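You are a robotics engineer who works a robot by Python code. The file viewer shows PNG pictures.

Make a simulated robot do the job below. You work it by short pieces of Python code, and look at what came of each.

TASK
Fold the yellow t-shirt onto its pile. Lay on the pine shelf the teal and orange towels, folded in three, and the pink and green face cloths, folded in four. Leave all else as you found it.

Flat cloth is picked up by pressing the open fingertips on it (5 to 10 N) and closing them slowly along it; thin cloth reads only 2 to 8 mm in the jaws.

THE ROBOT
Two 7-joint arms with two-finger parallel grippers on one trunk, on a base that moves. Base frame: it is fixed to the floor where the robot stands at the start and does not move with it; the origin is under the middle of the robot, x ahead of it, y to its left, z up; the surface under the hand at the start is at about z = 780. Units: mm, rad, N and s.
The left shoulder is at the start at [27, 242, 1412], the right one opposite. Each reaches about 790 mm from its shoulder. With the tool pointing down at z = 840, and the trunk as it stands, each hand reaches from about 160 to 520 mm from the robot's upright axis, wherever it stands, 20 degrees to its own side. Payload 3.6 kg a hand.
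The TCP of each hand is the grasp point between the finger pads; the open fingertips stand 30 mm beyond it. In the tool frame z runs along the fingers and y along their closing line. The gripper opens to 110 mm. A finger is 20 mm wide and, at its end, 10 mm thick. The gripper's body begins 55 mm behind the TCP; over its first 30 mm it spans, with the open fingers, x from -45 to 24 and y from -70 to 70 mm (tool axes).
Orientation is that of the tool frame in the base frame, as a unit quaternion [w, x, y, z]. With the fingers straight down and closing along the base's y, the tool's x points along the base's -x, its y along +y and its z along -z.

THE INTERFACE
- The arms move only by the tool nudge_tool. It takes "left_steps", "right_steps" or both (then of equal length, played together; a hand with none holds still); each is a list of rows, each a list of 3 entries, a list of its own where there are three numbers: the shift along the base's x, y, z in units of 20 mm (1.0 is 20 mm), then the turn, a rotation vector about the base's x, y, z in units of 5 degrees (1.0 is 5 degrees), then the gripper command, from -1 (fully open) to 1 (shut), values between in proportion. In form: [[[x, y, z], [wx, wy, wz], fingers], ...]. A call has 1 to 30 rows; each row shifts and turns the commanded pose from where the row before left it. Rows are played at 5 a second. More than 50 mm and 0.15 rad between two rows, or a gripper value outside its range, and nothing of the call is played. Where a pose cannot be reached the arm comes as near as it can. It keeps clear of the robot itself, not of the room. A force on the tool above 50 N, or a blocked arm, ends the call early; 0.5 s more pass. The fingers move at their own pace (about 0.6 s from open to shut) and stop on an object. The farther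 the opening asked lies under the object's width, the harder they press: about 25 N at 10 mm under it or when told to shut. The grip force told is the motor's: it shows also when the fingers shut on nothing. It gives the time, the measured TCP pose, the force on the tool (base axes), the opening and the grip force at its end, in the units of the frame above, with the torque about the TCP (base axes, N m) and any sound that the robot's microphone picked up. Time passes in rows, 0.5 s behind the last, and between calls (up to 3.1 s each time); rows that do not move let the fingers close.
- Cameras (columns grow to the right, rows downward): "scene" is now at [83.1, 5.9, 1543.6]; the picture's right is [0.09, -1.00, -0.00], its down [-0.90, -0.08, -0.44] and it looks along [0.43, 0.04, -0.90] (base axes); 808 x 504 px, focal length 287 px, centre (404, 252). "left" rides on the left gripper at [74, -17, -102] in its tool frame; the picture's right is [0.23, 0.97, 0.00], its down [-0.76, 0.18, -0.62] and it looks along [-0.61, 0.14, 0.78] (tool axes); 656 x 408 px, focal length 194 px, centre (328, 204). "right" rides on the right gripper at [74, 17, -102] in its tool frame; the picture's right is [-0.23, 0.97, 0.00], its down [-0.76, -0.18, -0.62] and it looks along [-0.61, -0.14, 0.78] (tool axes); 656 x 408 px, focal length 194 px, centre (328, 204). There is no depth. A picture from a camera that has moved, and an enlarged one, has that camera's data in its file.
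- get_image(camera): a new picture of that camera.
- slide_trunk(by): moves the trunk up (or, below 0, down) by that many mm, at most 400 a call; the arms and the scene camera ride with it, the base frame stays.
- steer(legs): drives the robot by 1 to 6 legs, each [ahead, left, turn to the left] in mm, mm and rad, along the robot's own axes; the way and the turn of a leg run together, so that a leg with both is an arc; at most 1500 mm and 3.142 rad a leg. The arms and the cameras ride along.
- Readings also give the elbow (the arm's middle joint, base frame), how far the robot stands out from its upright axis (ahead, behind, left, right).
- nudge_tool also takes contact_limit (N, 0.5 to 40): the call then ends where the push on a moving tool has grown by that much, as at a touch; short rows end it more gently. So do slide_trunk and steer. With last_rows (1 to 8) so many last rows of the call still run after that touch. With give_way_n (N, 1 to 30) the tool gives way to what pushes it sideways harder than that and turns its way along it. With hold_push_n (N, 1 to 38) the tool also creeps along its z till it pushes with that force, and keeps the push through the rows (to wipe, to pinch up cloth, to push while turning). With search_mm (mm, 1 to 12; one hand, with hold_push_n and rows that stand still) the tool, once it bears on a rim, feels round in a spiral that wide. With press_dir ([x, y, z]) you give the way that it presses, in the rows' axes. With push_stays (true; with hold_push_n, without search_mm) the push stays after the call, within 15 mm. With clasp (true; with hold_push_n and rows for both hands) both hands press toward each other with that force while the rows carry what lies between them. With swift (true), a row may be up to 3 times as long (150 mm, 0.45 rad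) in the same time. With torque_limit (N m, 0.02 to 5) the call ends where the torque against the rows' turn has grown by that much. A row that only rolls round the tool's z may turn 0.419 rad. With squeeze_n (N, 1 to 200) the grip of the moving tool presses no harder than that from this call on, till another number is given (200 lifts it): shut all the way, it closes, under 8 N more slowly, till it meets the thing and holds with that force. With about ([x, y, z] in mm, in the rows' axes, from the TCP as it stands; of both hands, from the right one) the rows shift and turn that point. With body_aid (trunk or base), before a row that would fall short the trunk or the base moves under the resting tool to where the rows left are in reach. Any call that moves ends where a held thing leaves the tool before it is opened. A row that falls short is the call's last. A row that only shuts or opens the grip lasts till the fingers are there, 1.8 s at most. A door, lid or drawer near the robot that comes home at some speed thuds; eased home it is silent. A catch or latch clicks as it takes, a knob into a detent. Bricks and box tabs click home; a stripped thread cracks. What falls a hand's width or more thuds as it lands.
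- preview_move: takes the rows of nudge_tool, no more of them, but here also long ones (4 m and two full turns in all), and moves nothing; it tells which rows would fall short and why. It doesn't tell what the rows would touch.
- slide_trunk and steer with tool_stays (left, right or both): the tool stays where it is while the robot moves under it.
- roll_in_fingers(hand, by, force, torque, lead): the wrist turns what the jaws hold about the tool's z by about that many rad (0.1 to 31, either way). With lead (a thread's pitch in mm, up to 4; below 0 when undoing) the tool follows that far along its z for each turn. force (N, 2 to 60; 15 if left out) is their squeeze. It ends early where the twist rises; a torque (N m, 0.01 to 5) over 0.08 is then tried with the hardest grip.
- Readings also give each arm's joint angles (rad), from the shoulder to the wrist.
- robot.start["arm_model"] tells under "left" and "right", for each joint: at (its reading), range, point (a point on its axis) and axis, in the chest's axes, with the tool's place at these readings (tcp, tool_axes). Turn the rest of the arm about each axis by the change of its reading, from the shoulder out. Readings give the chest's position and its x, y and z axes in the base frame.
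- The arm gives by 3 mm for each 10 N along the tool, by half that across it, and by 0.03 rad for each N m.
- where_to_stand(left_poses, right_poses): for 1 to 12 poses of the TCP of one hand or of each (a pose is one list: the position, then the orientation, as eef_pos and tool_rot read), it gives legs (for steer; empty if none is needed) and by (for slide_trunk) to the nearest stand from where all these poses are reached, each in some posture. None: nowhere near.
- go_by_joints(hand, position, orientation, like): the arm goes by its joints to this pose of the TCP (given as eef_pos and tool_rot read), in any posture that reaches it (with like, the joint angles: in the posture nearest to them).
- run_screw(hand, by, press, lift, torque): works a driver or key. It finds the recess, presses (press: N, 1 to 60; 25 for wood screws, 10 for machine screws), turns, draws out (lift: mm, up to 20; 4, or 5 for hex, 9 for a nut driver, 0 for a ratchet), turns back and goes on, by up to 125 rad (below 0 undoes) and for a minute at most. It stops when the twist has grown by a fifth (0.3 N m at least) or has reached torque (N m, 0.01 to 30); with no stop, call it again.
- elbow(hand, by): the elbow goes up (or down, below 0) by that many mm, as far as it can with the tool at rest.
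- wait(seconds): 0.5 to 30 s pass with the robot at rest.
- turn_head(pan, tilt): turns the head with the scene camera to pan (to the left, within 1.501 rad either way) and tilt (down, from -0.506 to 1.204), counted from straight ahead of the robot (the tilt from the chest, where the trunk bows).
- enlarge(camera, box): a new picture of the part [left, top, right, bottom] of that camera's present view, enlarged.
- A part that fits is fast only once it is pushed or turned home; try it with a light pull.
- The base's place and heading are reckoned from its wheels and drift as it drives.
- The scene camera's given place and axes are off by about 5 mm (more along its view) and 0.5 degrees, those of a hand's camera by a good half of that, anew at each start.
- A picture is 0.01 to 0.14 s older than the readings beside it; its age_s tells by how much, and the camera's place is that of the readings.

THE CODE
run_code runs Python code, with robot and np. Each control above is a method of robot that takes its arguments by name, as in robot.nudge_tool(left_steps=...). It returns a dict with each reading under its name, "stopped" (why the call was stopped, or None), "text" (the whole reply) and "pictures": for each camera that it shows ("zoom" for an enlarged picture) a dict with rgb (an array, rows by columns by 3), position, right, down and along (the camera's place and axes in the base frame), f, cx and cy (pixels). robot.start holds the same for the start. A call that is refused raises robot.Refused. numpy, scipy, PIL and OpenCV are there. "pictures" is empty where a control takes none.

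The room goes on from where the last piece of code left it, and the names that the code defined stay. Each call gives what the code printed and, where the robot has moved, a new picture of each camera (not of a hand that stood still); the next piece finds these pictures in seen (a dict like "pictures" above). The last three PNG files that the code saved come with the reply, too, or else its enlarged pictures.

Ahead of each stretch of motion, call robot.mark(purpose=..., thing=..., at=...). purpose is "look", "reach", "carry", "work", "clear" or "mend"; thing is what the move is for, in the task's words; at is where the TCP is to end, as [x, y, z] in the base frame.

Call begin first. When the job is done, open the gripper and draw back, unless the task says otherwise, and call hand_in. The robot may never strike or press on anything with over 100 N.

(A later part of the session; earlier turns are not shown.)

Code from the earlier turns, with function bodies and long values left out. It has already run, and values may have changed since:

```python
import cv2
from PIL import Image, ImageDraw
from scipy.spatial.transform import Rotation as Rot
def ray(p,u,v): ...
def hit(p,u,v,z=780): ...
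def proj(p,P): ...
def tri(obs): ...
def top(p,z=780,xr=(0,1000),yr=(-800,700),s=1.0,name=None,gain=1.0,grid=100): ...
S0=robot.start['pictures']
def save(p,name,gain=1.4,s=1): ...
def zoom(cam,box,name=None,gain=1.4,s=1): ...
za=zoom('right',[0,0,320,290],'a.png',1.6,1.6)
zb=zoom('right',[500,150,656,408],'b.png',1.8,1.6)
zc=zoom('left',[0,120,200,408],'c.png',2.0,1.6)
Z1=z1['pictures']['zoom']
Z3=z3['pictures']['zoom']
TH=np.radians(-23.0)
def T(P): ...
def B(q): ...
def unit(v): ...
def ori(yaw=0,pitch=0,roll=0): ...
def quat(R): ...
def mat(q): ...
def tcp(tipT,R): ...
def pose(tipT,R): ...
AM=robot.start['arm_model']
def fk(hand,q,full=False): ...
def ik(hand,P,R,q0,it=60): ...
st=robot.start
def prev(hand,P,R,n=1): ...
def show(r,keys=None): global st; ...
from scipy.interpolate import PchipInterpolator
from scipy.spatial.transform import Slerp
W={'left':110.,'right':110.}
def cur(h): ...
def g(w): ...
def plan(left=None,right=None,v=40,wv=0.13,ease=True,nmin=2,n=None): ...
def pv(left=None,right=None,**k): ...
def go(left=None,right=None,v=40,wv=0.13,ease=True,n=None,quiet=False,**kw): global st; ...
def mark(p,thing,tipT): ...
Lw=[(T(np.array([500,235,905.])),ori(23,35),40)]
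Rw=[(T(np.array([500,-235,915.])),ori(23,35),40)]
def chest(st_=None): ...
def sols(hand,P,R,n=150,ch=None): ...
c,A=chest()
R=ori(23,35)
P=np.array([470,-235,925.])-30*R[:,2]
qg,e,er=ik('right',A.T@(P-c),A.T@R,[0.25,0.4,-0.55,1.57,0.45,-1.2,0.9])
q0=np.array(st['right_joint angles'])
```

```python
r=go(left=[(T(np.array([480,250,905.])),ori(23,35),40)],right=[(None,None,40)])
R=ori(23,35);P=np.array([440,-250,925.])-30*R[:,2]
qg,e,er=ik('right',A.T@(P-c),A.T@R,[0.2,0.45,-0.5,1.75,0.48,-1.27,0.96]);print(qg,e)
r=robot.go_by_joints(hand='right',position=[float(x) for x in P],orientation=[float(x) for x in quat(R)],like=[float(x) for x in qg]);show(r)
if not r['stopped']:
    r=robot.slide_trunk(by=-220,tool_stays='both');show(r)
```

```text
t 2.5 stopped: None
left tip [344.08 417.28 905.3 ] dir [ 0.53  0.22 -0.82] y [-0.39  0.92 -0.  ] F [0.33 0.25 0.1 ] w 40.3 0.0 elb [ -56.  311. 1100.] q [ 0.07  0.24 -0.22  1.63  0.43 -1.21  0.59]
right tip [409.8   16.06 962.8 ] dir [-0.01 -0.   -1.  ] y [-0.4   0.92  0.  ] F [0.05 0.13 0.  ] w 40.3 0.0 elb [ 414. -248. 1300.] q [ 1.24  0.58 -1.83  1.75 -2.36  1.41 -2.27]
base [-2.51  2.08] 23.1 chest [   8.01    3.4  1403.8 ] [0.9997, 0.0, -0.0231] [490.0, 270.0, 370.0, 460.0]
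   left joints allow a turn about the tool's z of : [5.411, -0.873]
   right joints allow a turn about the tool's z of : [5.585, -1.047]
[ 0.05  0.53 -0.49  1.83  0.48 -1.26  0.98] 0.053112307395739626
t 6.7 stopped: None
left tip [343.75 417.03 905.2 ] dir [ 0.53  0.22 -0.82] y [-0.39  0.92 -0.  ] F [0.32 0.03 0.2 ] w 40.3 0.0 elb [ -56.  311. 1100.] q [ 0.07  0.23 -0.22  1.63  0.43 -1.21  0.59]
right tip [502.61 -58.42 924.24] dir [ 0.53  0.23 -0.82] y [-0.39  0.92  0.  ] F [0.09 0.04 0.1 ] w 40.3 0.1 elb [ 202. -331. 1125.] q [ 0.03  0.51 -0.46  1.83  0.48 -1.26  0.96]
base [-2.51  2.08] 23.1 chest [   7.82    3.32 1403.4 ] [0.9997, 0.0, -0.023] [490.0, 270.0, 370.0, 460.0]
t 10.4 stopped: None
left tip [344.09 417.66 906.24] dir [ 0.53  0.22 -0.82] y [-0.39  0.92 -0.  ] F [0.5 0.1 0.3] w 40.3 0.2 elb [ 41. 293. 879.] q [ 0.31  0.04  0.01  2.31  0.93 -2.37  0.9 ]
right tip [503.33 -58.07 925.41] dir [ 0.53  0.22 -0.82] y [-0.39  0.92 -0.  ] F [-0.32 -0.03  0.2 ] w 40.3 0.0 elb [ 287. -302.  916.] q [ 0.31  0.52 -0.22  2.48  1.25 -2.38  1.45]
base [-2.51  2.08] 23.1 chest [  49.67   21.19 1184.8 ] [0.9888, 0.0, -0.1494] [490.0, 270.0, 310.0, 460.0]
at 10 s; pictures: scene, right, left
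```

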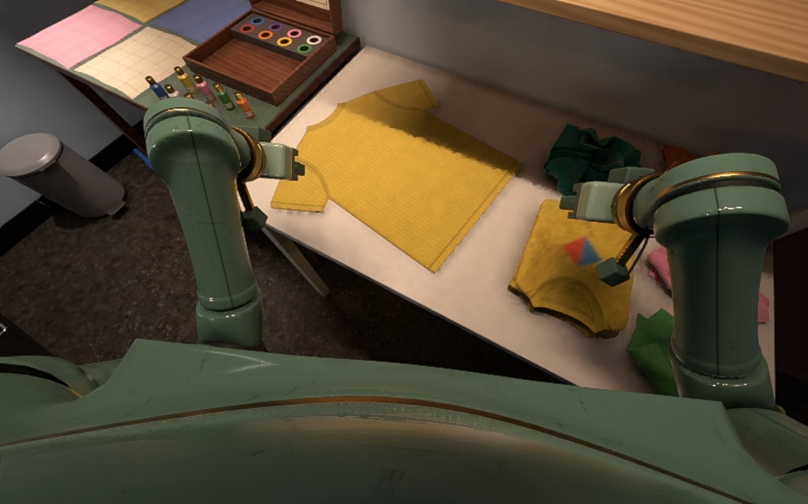

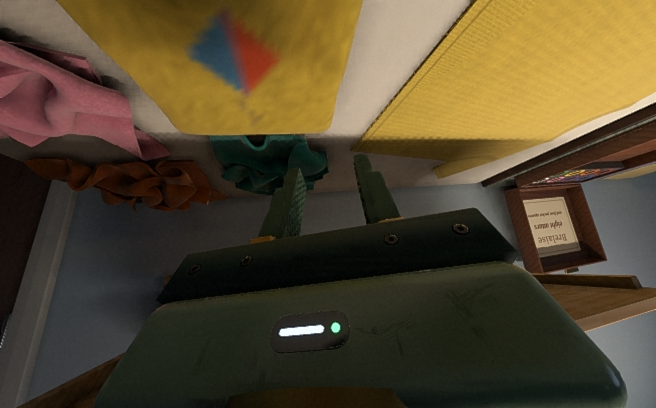

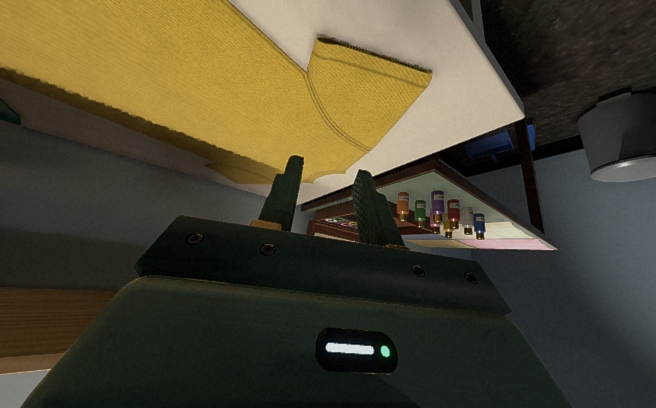

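```python
S1=dict(seen)
Y1=zoom('scene',[240,40,560,290],'a.png',1.4,1.6)
Y2=zoom('scene',[490,100,790,390],'b.png',1.8,1.6)
Y3=zoom('scene',[480,0,808,120],'c.png',1.4,1.6)
for z in (720,780,850):
    print(z,prev('left',[0,0,z],ori(23+180,-60)@np.diag([-1,-1,1.]) if 0 else ori(23,0),15)[:200])
```

```text
720 left hand would fall short: row 4, 5, 6, 7, 8, 9, 10, 12, 13, 14, 15 (row 4: joint 4 at its end (1 is at the shoulder); short by 26.0 mm and 0.035 rad; no clear posture reaches the last pose from here
780 left hand would fall short: row 3, 4, 5, 6, 7, 8, 9, 10, 11, 12, 13, 14, 15 (row 3: joint 4 at its end (1 is at the shoulder); short by 7.0 mm and 0.0 rad; no clear posture reaches the last pose from 
850 left hand would fall short: row 3, 4, 5, 6, 7, 8, 9, 10, 11, 12, 13, 14, 15 (row 3: joint 4 at its end (1 is at the shoulder); short by 24.0 mm and 0.035 rad; no clear posture reaches the last pose fr
at 10 s; pictures: scene, a.png, b.png, c.png
```

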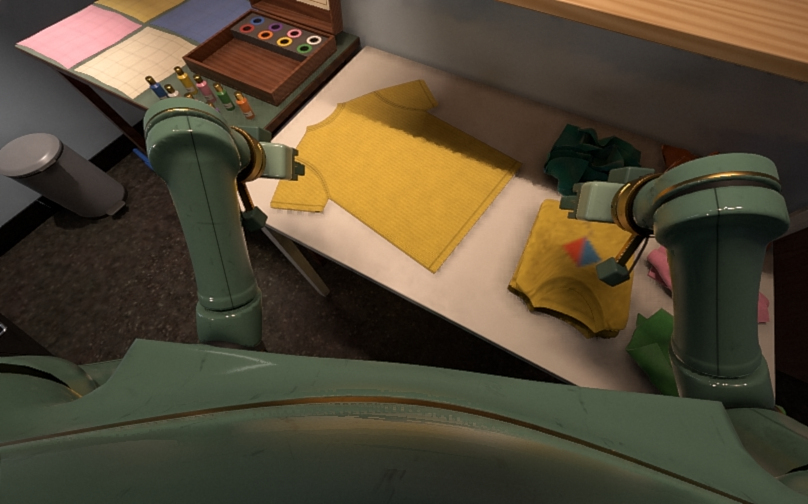

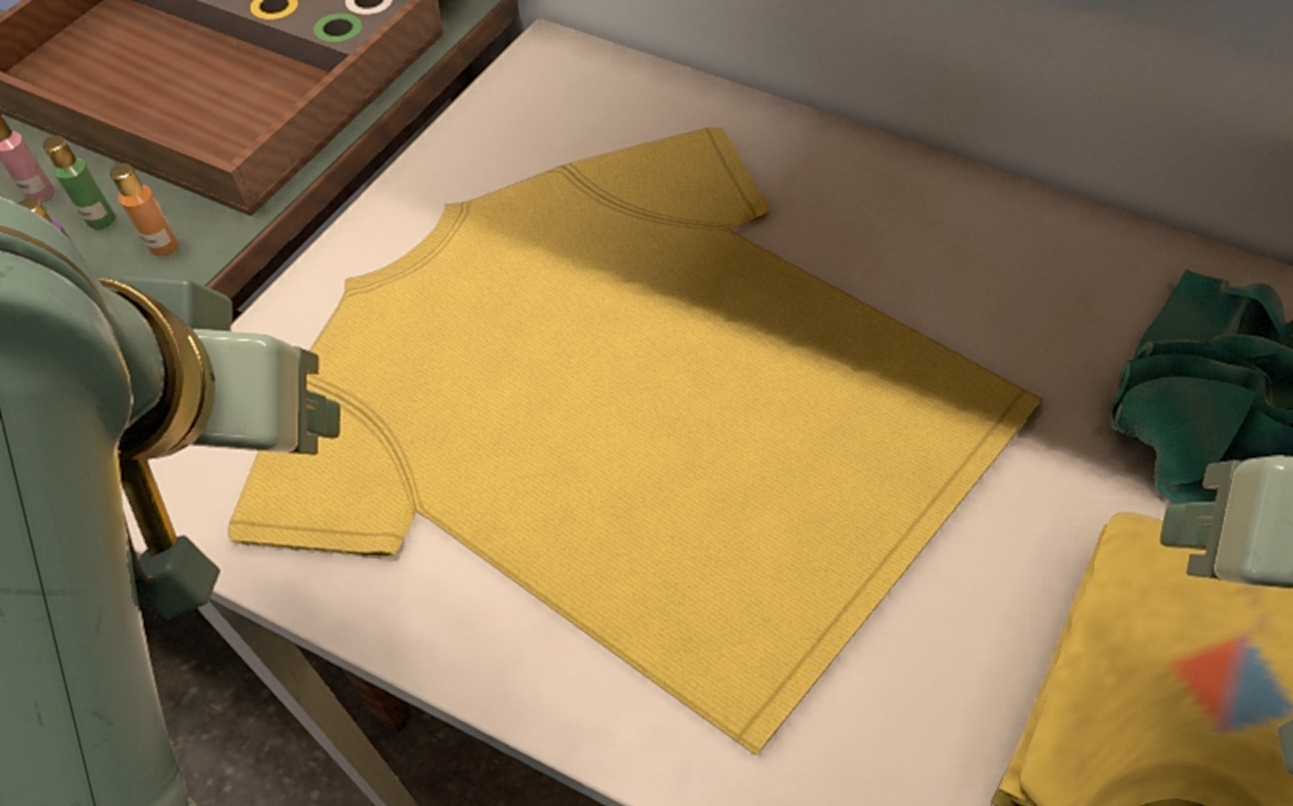

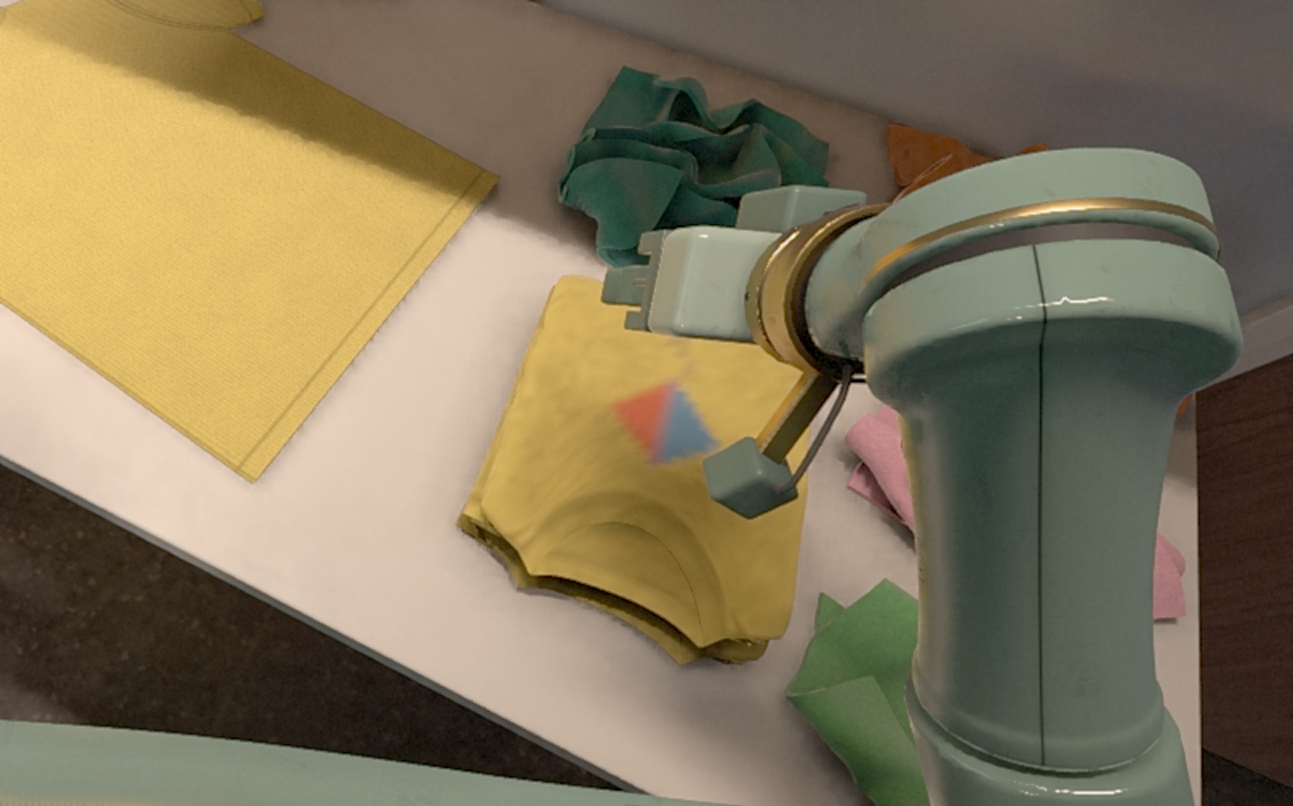

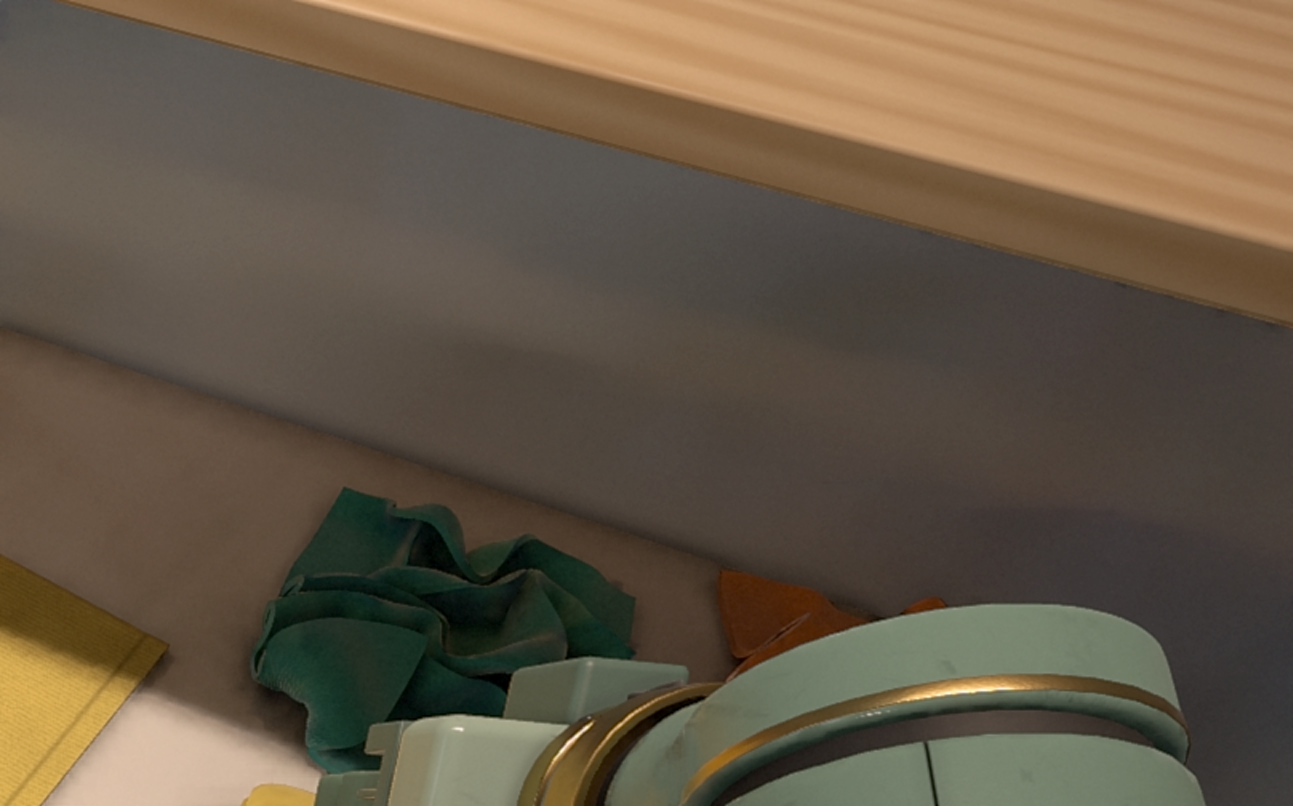

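```python
from scipy.optimize import least_squares
k=1/1.6
obs={
'hemN':[('scene',Z1,495,427),('scene',Y1,758*k,753*k),('left',S0['left'],133,60),('right',S0['right'],403,69),('right',za,905*k,156*k)],
'hemF':[('scene',Y1,1042*k,400*k),('left',zc,172*k,257*k),('right',S1['right'],351,149)],
'slvF1':[('scene',Z1,478,103),('scene',Y1,722*k,127*k)],
'slvF2':[('scene',Z1,504,153),('scene',Y1,769*k,212*k)],
'pitF':[('scene',Z1,484,161),('scene',Y1,735*k,231*k)],
'neckF':[('scene',Z1,342,147),('scene',Y1,446*k,204*k)],
'neckN':[('scene',Z1,292,189),('scene',Y1,346*k,279*k),('right',zb,808*k,176*k)],
'pitN':[('scene',Y1,416*k,511*k),('left',zc,755*k,216*k),('left',S1['left'],307,71),('right',S0['right'],554,140)],
'slvN2':[('scene',Y1,400*k,552*k),('left',zc,779*k,179*k),('left',S1['left'],318,38),('right',S0['right'],569,116)],
'slvN1':[('scene',Y1,229*k,540*k),('left',S1['left'],432,72)],
'FL':[('scene',Z1,158,306),('left',S1['left'],524,117),('left',S0['left'],472,231)],
'BL':[('scene',Z1,384,41),('scene',Y1,538*k,19*k)],
}
CAL={c:np.zeros(6) for c in('scene','left','right')}
def corr(p,cam,x=None):
    x=CAL[cam] if x is None else x
    A=np.stack([p['right'],p['down'],p['along']],1);A2=A@Rot.from_rotvec(x[:3]).as_matrix()
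    q=dict(p);q['position']=np.array(p['position'])+A@x[3:];q['right'],q['down'],q['along']=A2.T;return q
names=list(obs)
def res(x):
    cal={c:x[6*i:6*i+6] for i,c in enumerate(CAL)};r=[]
    for c in cal:
        s=(np.radians(0.5),5) if c=='scene' else (np.radians(0.4),4)
        r+=list(cal[c][:3]/s[0])+list(cal[c][3:]/s[1])
    for i,n in enumerate(names):
        P=np.r_[x[19+2*i:21+2*i],x[18]+(0 if n in('FL','BL') else 3)]
        for c,p,u,v in obs[n]:
            uv,_=proj(corr(p,c,cal[c]),P);r+=list((uv-[u,v])/p['f']/(0.002 if c=='scene' else 0.005))
    r.append((x[18]-780)/3);return np.array(r)
x0=np.r_[np.zeros(18),780,np.concatenate([hit(obs[n][0][1],*obs[n][0][2:])[:2] for n in names])]
o=least_squares(res,x0,loss='soft_l1');print(np.sqrt(np.mean(o.fun**2)),o.x[18])
for i,c in enumerate(CAL):CAL[c]=o.x[6*i:6*i+6];print(c,np.degrees(CAL[c][:3]),CAL[c][3:])
FE={n:T(np.r_[o.x[19+2*i:21+2*i],780]) for i,n in enumerate(names)}
for n in FE:print(n,FE[n])
def edge(p,pts):
    p=corr(p,'scene');o,d1=ray(p,*pts[0]);_,d2=ray(p,*pts[1]);n=T(unit(np.cross(d1,d2)));o=T(o);return n,n@o
for nm,e1,e2 in(('top',(Z3,[(46,96),(500,251)]),(Y3,[(300*k,0),(1290*k,250*k)])),('bot',(Z3,[(47,107),(500,262)]),(Y3,[(58*k,0),(1290*k,328*k)]))):
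    n1,d1=edge(*e1);n2,d2=edge(*e2)
    print(nm,np.linalg.solve([n1,n2,[0,1,0]],[d1,d2,100]))
```

```text
0.5433916315167309 779.284843180002
scene [-0.48 -0.22 -0.26] [-0.95  1.3   1.8 ]
left [ 0.02  0.29 -0.17] [0.08 2.24 0.74]
right [-0.12  0.04  0.52] [-1.31  2.34 -5.55]
hemN [335.82 107.01 780.  ]
hemF [687.93  47.05 780.  ]
slvF1 [854.5  398.42 780.  ]
slvF2 [773.95 311.36 780.  ]
pitF [741.01 328.42 780.  ]
neckF [653.92 554.75 780.  ]
neckN [540.84 575.23 780.  ]
pitN [383.55 395.43 780.  ]
slvN2 [348.59 387.75 780.  ]
slvN1 [302.65 493.11 780.  ]
FL [267.46 624.74 780.  ]
BL [917.15 629.58 780.  ]
top [ 618.    100.   1116.79]
bot [ 620.2   100.   1099.62]
at 10 s; pictures: none, as the robot has not moved
```

```python
import re
for z in (640,720,780,860):
    out=[]
    for x in (220,180,150,120,90,60):
        R=ori(23,0,-70);P=np.array([x,0,z])
        t=prev('left',P,R,14)
        out.append((x,'ok' if ('fall short' not in t or 'another posture' in t) else ('BODY' if 'body;' in t else 'no')))
    print(z,out)
print(t)
```

```text
640 [(220, 'ok'), (180, 'ok'), (150, 'BODY'), (120, 'BODY'), (90, 'BODY'), (60, 'BODY')]
720 [(220, 'ok'), (180, 'ok'), (150, 'ok'), (120, 'ok'), (90, 'BODY'), (60, 'BODY')]
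780 [(220, 'ok'), (180, 'ok'), (150, 'ok'), (120, 'ok'), (90, 'ok'), (60, 'no')]
860 [(220, 'ok'), (180, 'no'), (150, 'no'), (120, 'no'), (90, 'no'), (60, 'no')]
left hand would fall short: row 3, 4, 5, 6, 7, 8, 9, 10, 11, 12, 13, 14 (row 3: joint 4 at its end (1 is at the shoulder); short by 9.0 mm and 0.017 rad; no clear posture reaches the last pose from here; it does with the base -100.0 mm ahead and 0.0 to the left and the trunk moved by 150.0; with body_aid the robot looks for a place from which the rows are in reach)
at 10 s; pictures: scene
```

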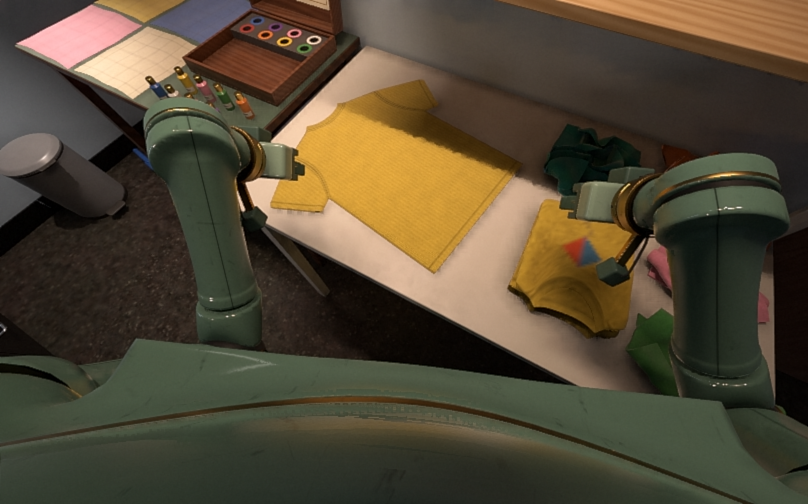

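```python
def base():
    x,y,hd=st['robot x, y, heading'];return T(np.array([x,y,0]))[:2],np.degrees(hd-TH)
def leg_to(a,l,hd):
    p,h0=base();d=np.array([a,l])-p;h=np.radians(h0);th=np.radians(hd-h0)
    db=np.array([[np.cos(h),np.sin(h)],[-np.sin(h),np.cos(h)]])@d
    if abs(th)>1e-3:
        V=np.array([[np.sin(th),-(1-np.cos(th))],[1-np.cos(th),np.sin(th)]])/th;db=np.linalg.solve(V,db)
    return [float(db[0]),float(db[1]),float(th)]
def drive(a,l,hd,**k):
    r=robot.steer(legs=[leg_to(a,l,hd)],**k);show(r);return r
def topT(p,cam='scene',z=780,ar=(250,950),lr=(-520,660),s=1.1,name=None,gain=1.5,grid=50,marks=()):
    p=corr(p,cam)
    xs=np.arange(ar[1],ar[0],-1/s); ys=np.arange(lr[1],lr[0],-1/s)
    X,Y=np.meshgrid(xs,ys,indexing='ij'); P=B(np.stack([X,Y,np.full_like(X,z)],-1))
    uv,a=proj(p,P); uv[a<=0]=-10
    im=cv2.remap(np.ascontiguousarray(p['rgb']),uv[...,0].astype('f4'),uv[...,1].astype('f4'),cv2.INTER_CUBIC)
    im=np.clip(255*(im/255.)**(1/gain),0,255).astype('u1')
    I=Image.fromarray(im);D=ImageDraw.Draw(I,'RGBA')
    if grid:
      for x in range(int(np.ceil(ar[0]/grid))*grid,int(ar[1])+1,grid):
        r=(ar[1]-x)*s;D.line([0,r,I.width,r],fill=(255,255,255,70 if x%100==0 else 30));D.text((2,r),str(x),fill=(0,255,255,255))
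      for y in range(int(np.ceil(lr[0]/grid))*grid,int(lr[1])+1,grid):
        c=(lr[1]-y)*s;D.line([c,0,c,I.height],fill=(255,255,255,70 if y%100==0 else 30));D.text((c+2,2),str(y),fill=(0,255,255,255))
    for m in marks:
        c=(lr[1]-m[1])*s;r=(ar[1]-m[0])*s;D.ellipse([c-3,r-3,c+3,r+3],outline=(255,0,0,255))
    if name:I.save(name)
    return I
def zbox(ar,lr,z=780,cam='scene',m=5):
    p=robot.get_image(camera=cam)['pictures'][cam]
    uv,_=proj(corr(p,cam),B(np.array([[a,l,z] for a in ar for l in lr],float)));h,w=p['rgb'].shape[:2]
    return [max(0,uv[:,0].min()-m),max(0,uv[:,1].min()-m),min(w,uv[:,0].max()+m),min(h,uv[:,1].max()+m)]
def look(ar,lr,name='a.png',z=780,s=None,gain=1.5,marks=(),raw=None):
    p=zoom('scene',zbox(ar,lr,z),raw,gain,1.6)
    s=s or min(1300/(lr[1]-lr[0]),1000/(ar[1]-ar[0]))
    topT(p,'scene',z,ar,lr,s,name,gain,marks=marks);return p
def hT(p,cam,u,v,z=780): return T(hit(corr(p,cam),u,v,z))
r=drive(90,250,-10)
p=look((250,950),(-100,700),marks=FE.values())
```

```text
t 12.5 stopped: None
left tip [607.34 409.46 905.13] dir [ 0.56 -0.1  -0.82] y [ 0.18  0.98 -0.  ] F [ 0.39 -0.16  0.3 ] w 40.3 0.0 elb [284. 471. 879.] q [ 0.3   0.04  0.01  2.31  0.93 -2.36  0.9 ]
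right tip [481.07 -75.8  924.36] dir [ 0.57 -0.1  -0.82] y [0.18 0.98 0.  ] F [ 0.   0.  -0.1] w 40.3 0.0 elb [ 166. -162.  916.] q [ 0.31  0.52 -0.21  2.48  1.26 -2.38  1.45]
base [ 91.09 247.36] -9.9 chest [ 144.63  237.93 1184.9 ] [0.8285, -0.5398, -0.1492] [490.0, 310.0, 310.0, 460.0]
at 13 s; pictures: scene, right, left, a.png
```

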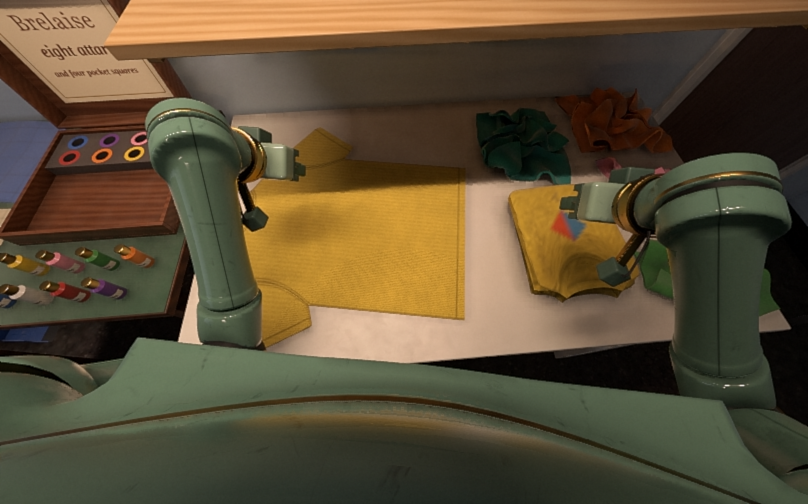

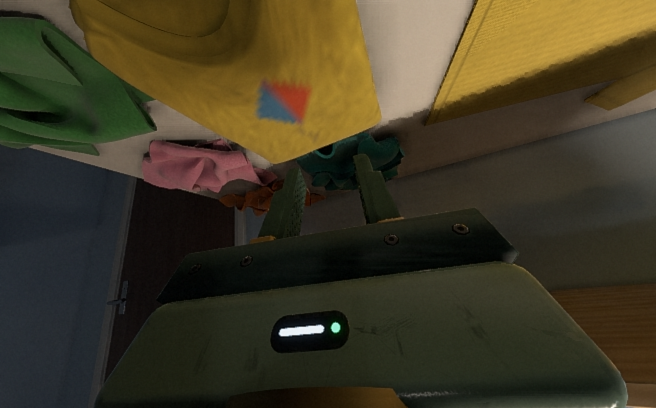

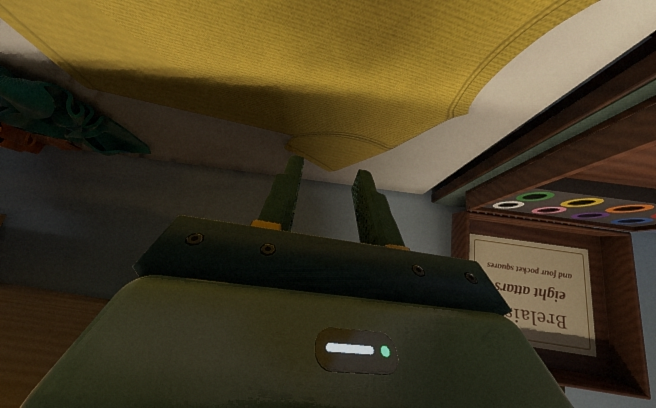

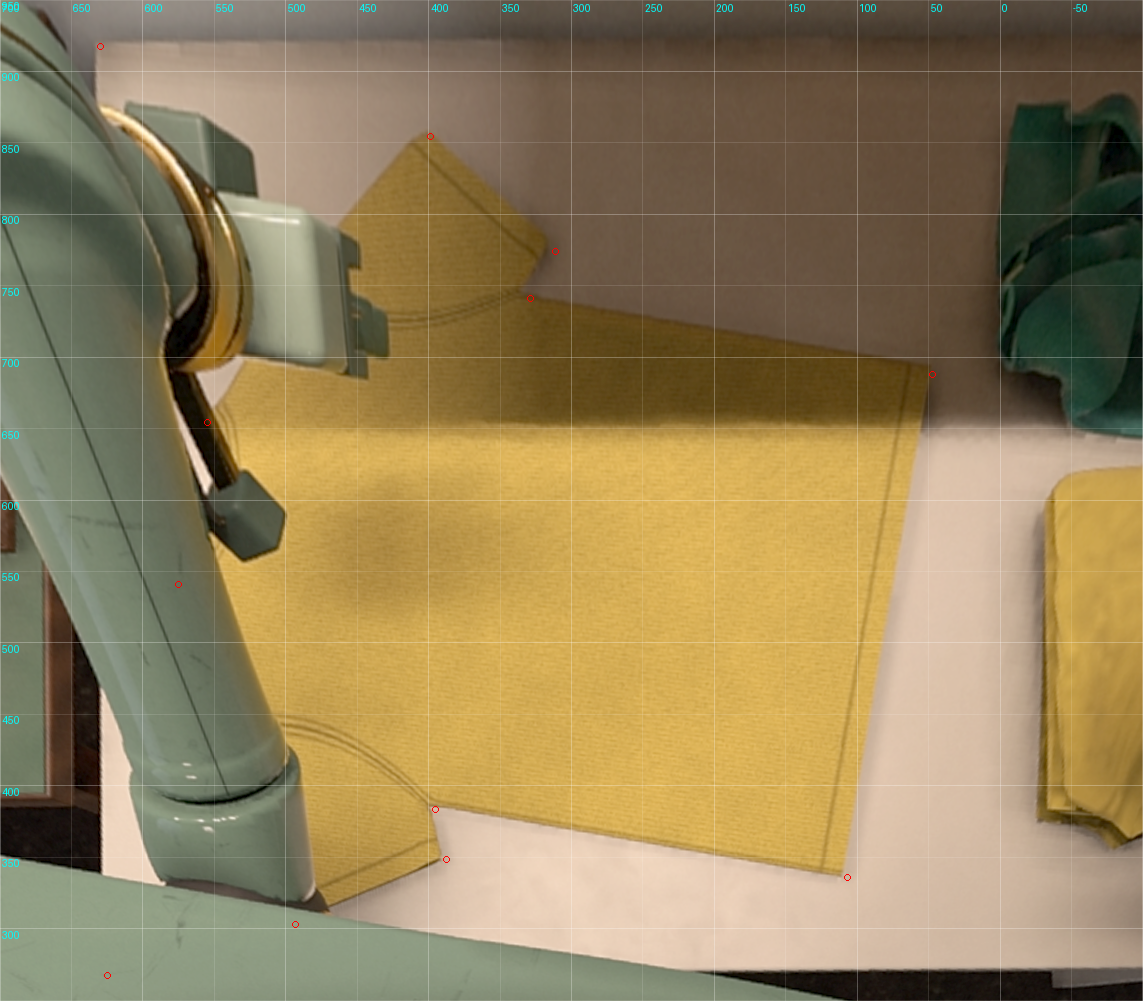

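```python
def overlay(p,s,name,scale=2):
    c,A=chest(s);pc=corr(p,'scene');I=Image.fromarray(cv2.resize(p['rgb'],None,fx=scale,fy=scale,interpolation=cv2.INTER_CUBIC));D=ImageDraw.Draw(I)
    for h in('left','right'):
        P,R,pts,axs=fk(h,s[h+'_joint angles'],True);w=c+A@pts[5];a6=A@axs[5]
        print(h,T(w),T(a6))
        for pt,rad,col in((w,50,'red'),(w,75,'orange'),(w,100,'yellow'),(c+A@pts[3],55,'cyan')):
            uv,d=proj(pc,pt);rr=rad/d*pc['f']*scale;uv=uv*scale;D.ellipse([uv[0]-rr,uv[1]-rr,uv[0]+rr,uv[1]+rr],outline=col)
        D.line([tuple(proj(pc,w)[0]*scale),tuple(proj(pc,w+80*a6)[0]*scale)],fill='blue')
        D.line([tuple(proj(pc,w)[0]*scale),tuple(proj(pc,c+A@pts[3])[0]*scale)],fill='white')
    I.save(name)
overlay(seen['scene'],st,'a.png');overlay(S0['scene'],robot.start,'b.png')
```

```text
left [ 482.76  432.71 1085.89] [-0.92 -0.38  0.02]
right [ 356.13  -54.22 1104.75] [ 0.96 -0.28  0.08]
left [ 274.85  304.36 1112.18] [-0.38 -0.78  0.5 ]
right [ 410.9    17.15 1183.35] [-0.83  0.25 -0.49]
at 13 s; pictures: a.png, b.png
```

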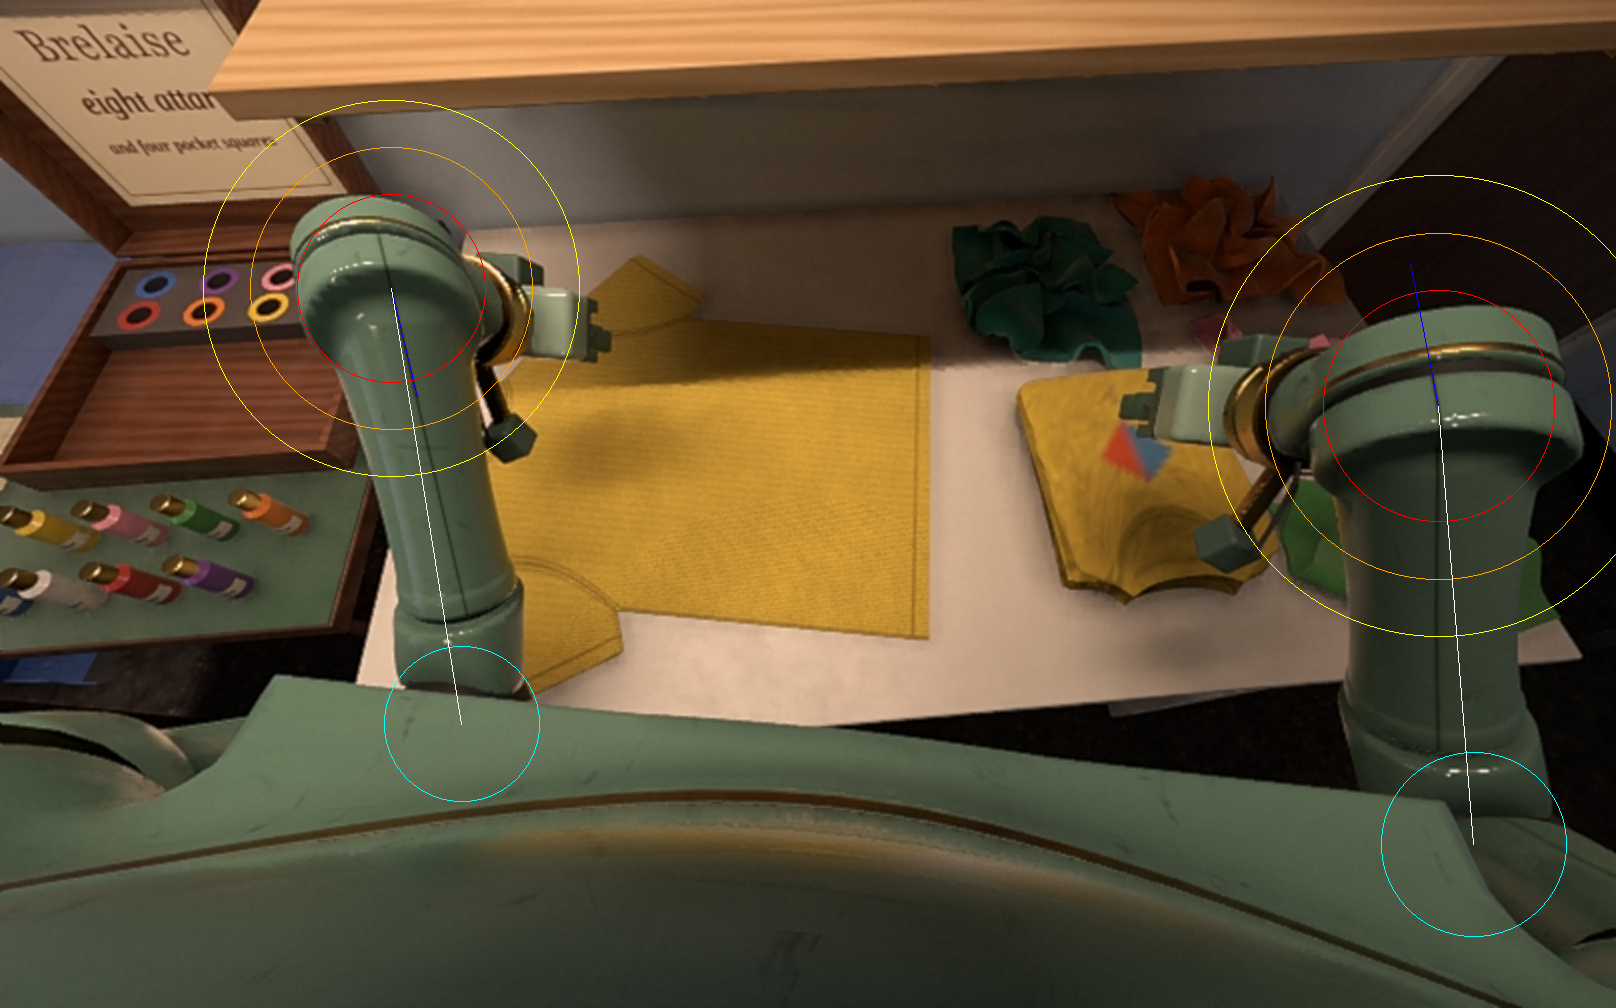

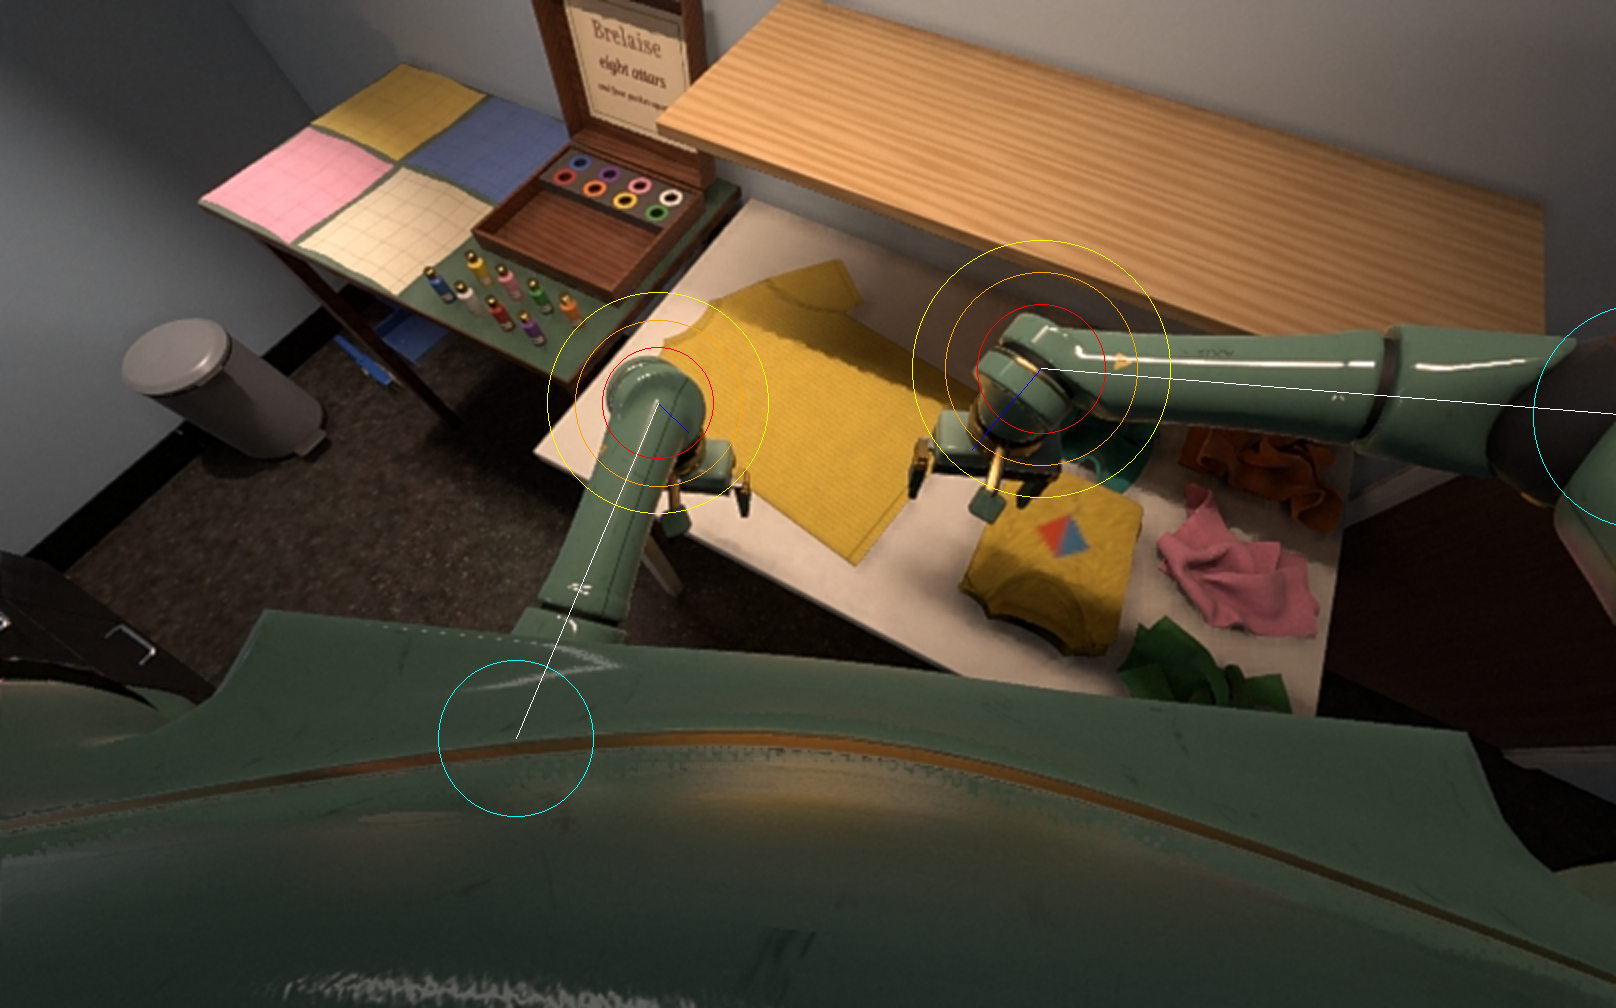

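```python
SH=[np.array([619,-400,1099.]),np.array([950,545,1119.])]
def dbox(p,b): return np.linalg.norm(np.maximum(0,np.maximum(b[0]-p,p-b[1])),axis=-1)
TB=[np.array([268,-490,740.]),np.array([930,630,780.])]
def clear(left=None,right=None,**k):
    rows,_=plan(left,right,**k);c,A=chest()
    for key,rs in rows.items():
        h=key[:-6];P=np.array(st[h+'_eef_pos'],float);R=mat(st[h+'_tool_rot']);q=np.array(st[h+'_joint angles']);m={}
        sy=-17 if h=='left' else 17
        for s_,w_,_g in rs:
            P=P+20*np.array(s_);R=Rot.from_rotvec(np.radians(5*np.array(w_))).as_matrix()@R
            q,e,er=ik(h,A.T@(P-c),A.T@R,q,20);pts=fk(h,q,True)[2];eb=T(c+A@pts[3]);wr=T(P-190*R[:,2])
            body=T(P+np.array([[x,y,z] for x in(-45,24) for y in(-70,0,70) for z in(-55,-90,-120)])@R.T);cam=T(P+R@[74,sy,-108])
            fa=np.linspace(eb,wr,6);tip=T(P+30*R[:,2])
            for n,val in dict(wrist_sh=dbox(wr,SH)-58,arm_sh=dbox(fa,SH).min()-50,body_sh=dbox(body,SH).min(),cam_sh=dbox(cam,SH)-20,tip_sh=dbox(tip,SH),elb_tb=dbox(eb,TB)-58,cam_tb=dbox(cam,TB)-20,body_tb=dbox(body,TB).min(),ikerr=-e).items():m[n]=min(m.get(n,1e9),val)
        print(h,{n:round(float(x)) for n,x in m.items() if x<60},'q',q)
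def chk(left=None,right=None,**k): clear(left,right,**k);return pv(left,right,**k)
C0=np.array([515,80.]);ew=np.array([0.986,-0.167]);es=np.array([0.167,0.986])
def SP(w,s,z): return np.r_[C0+w*ew+s*es,z]
Rf=ori(-9.6,35)
Lw=[((700,404,835),Rf,40),((838,398,803),Rf,40)];Rw=[(SP(90,-20,860),Rf,40),(SP(172,25,803),Rf,40)]
if chk(Lw,Rw):
    r=go(Lw,Rw)
```

```text
left {'wrist_sh': 36, 'arm_sh': 44, 'elb_tb': 41, 'ikerr': 0} q [ 0.85  0.19 -0.21  1.06  0.59 -1.32  0.48]
right {'ikerr': 0} q [ 0.8   0.12 -0.81  1.4   0.59 -1.61  1.25]
10 rows; every row is in reach
t 15.1 stopped: None
left tip [838.22 398.44 802.81] dir [ 0.56 -0.1  -0.82] y [0.17 0.99 0.  ] F [ 0.45 -0.03  0.2 ] w 40.3 0.2 elb [432. 485. 965.] q [ 0.85  0.18 -0.2   1.06  0.59 -1.33  0.46]
right tip [689.09  76.73 803.3 ] dir [ 0.56 -0.09 -0.82] y [ 0.16  0.99 -0.  ] F [-0.17  0.15 -0.2 ] w 40.3 0.2 elb [319. -51. 944.] q [ 0.79  0.11 -0.79  1.41  0.59 -1.61  1.24]
base [ 91.14 247.49] -9.9 chest [ 145.16  238.48 1185.1 ] [0.8284, -0.5398, -0.1496] [720.0, 310.0, 350.0, 330.0]
   left joints allow a turn about the tool's z of : [3.84, -3.316]
   right joints allow a turn about the tool's z of : [1.745, -5.061]
at 15 s; pictures: scene, right, left
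```

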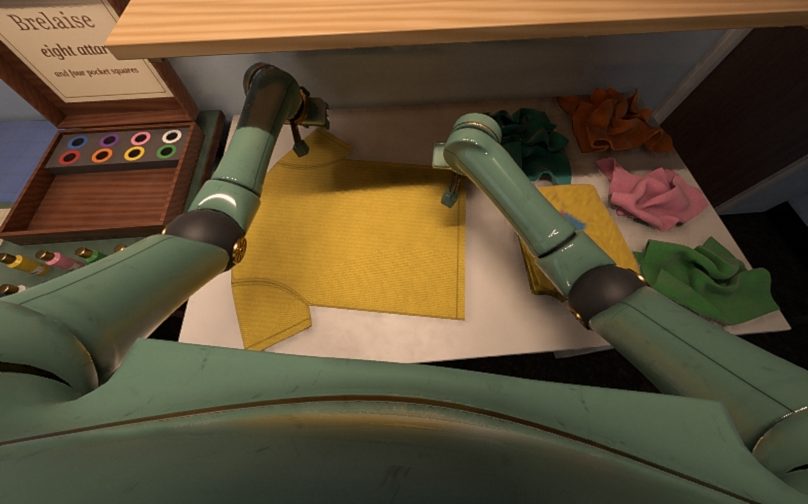

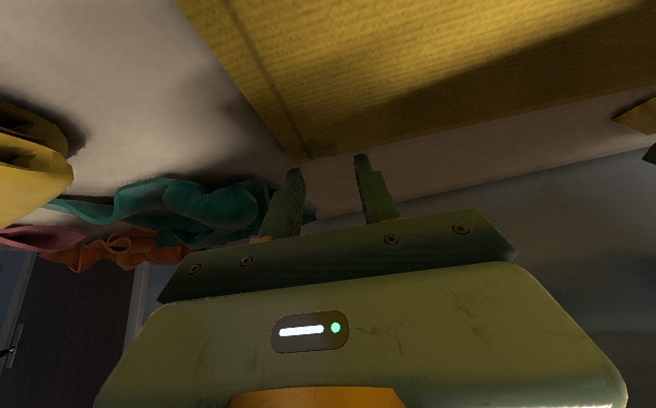

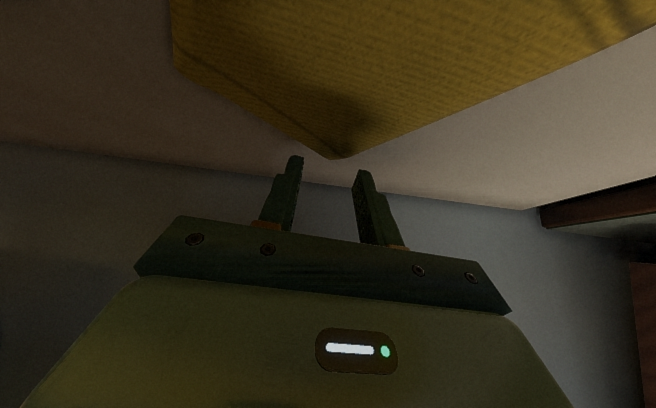

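```python
print(hT(seen['right'],'right',298,164,782),hT(seen['left'],'left',337,159,782),hT(seen['left'],'left',175,68,782))
topT(seen['right'],'right',782,(600,760),(0,180),4,'a.png',1.8,grid=20,marks=[SP(164,0,0),SP(164,50,0)])
topT(seen['left'],'left',782,(740,900),(300,480),4,'b.png',1.8,grid=20,marks=[(830,374),(830,424)])
Pc0=zoom('scene',[460,70,800,340],'c.png',1.8,1.8)
```

```text
[698.25  45.84 782.  ] [854.67 403.61 782.  ] [783.32 311.08 782.  ]
at 15 s; pictures: a.png, b.png, c.png
```

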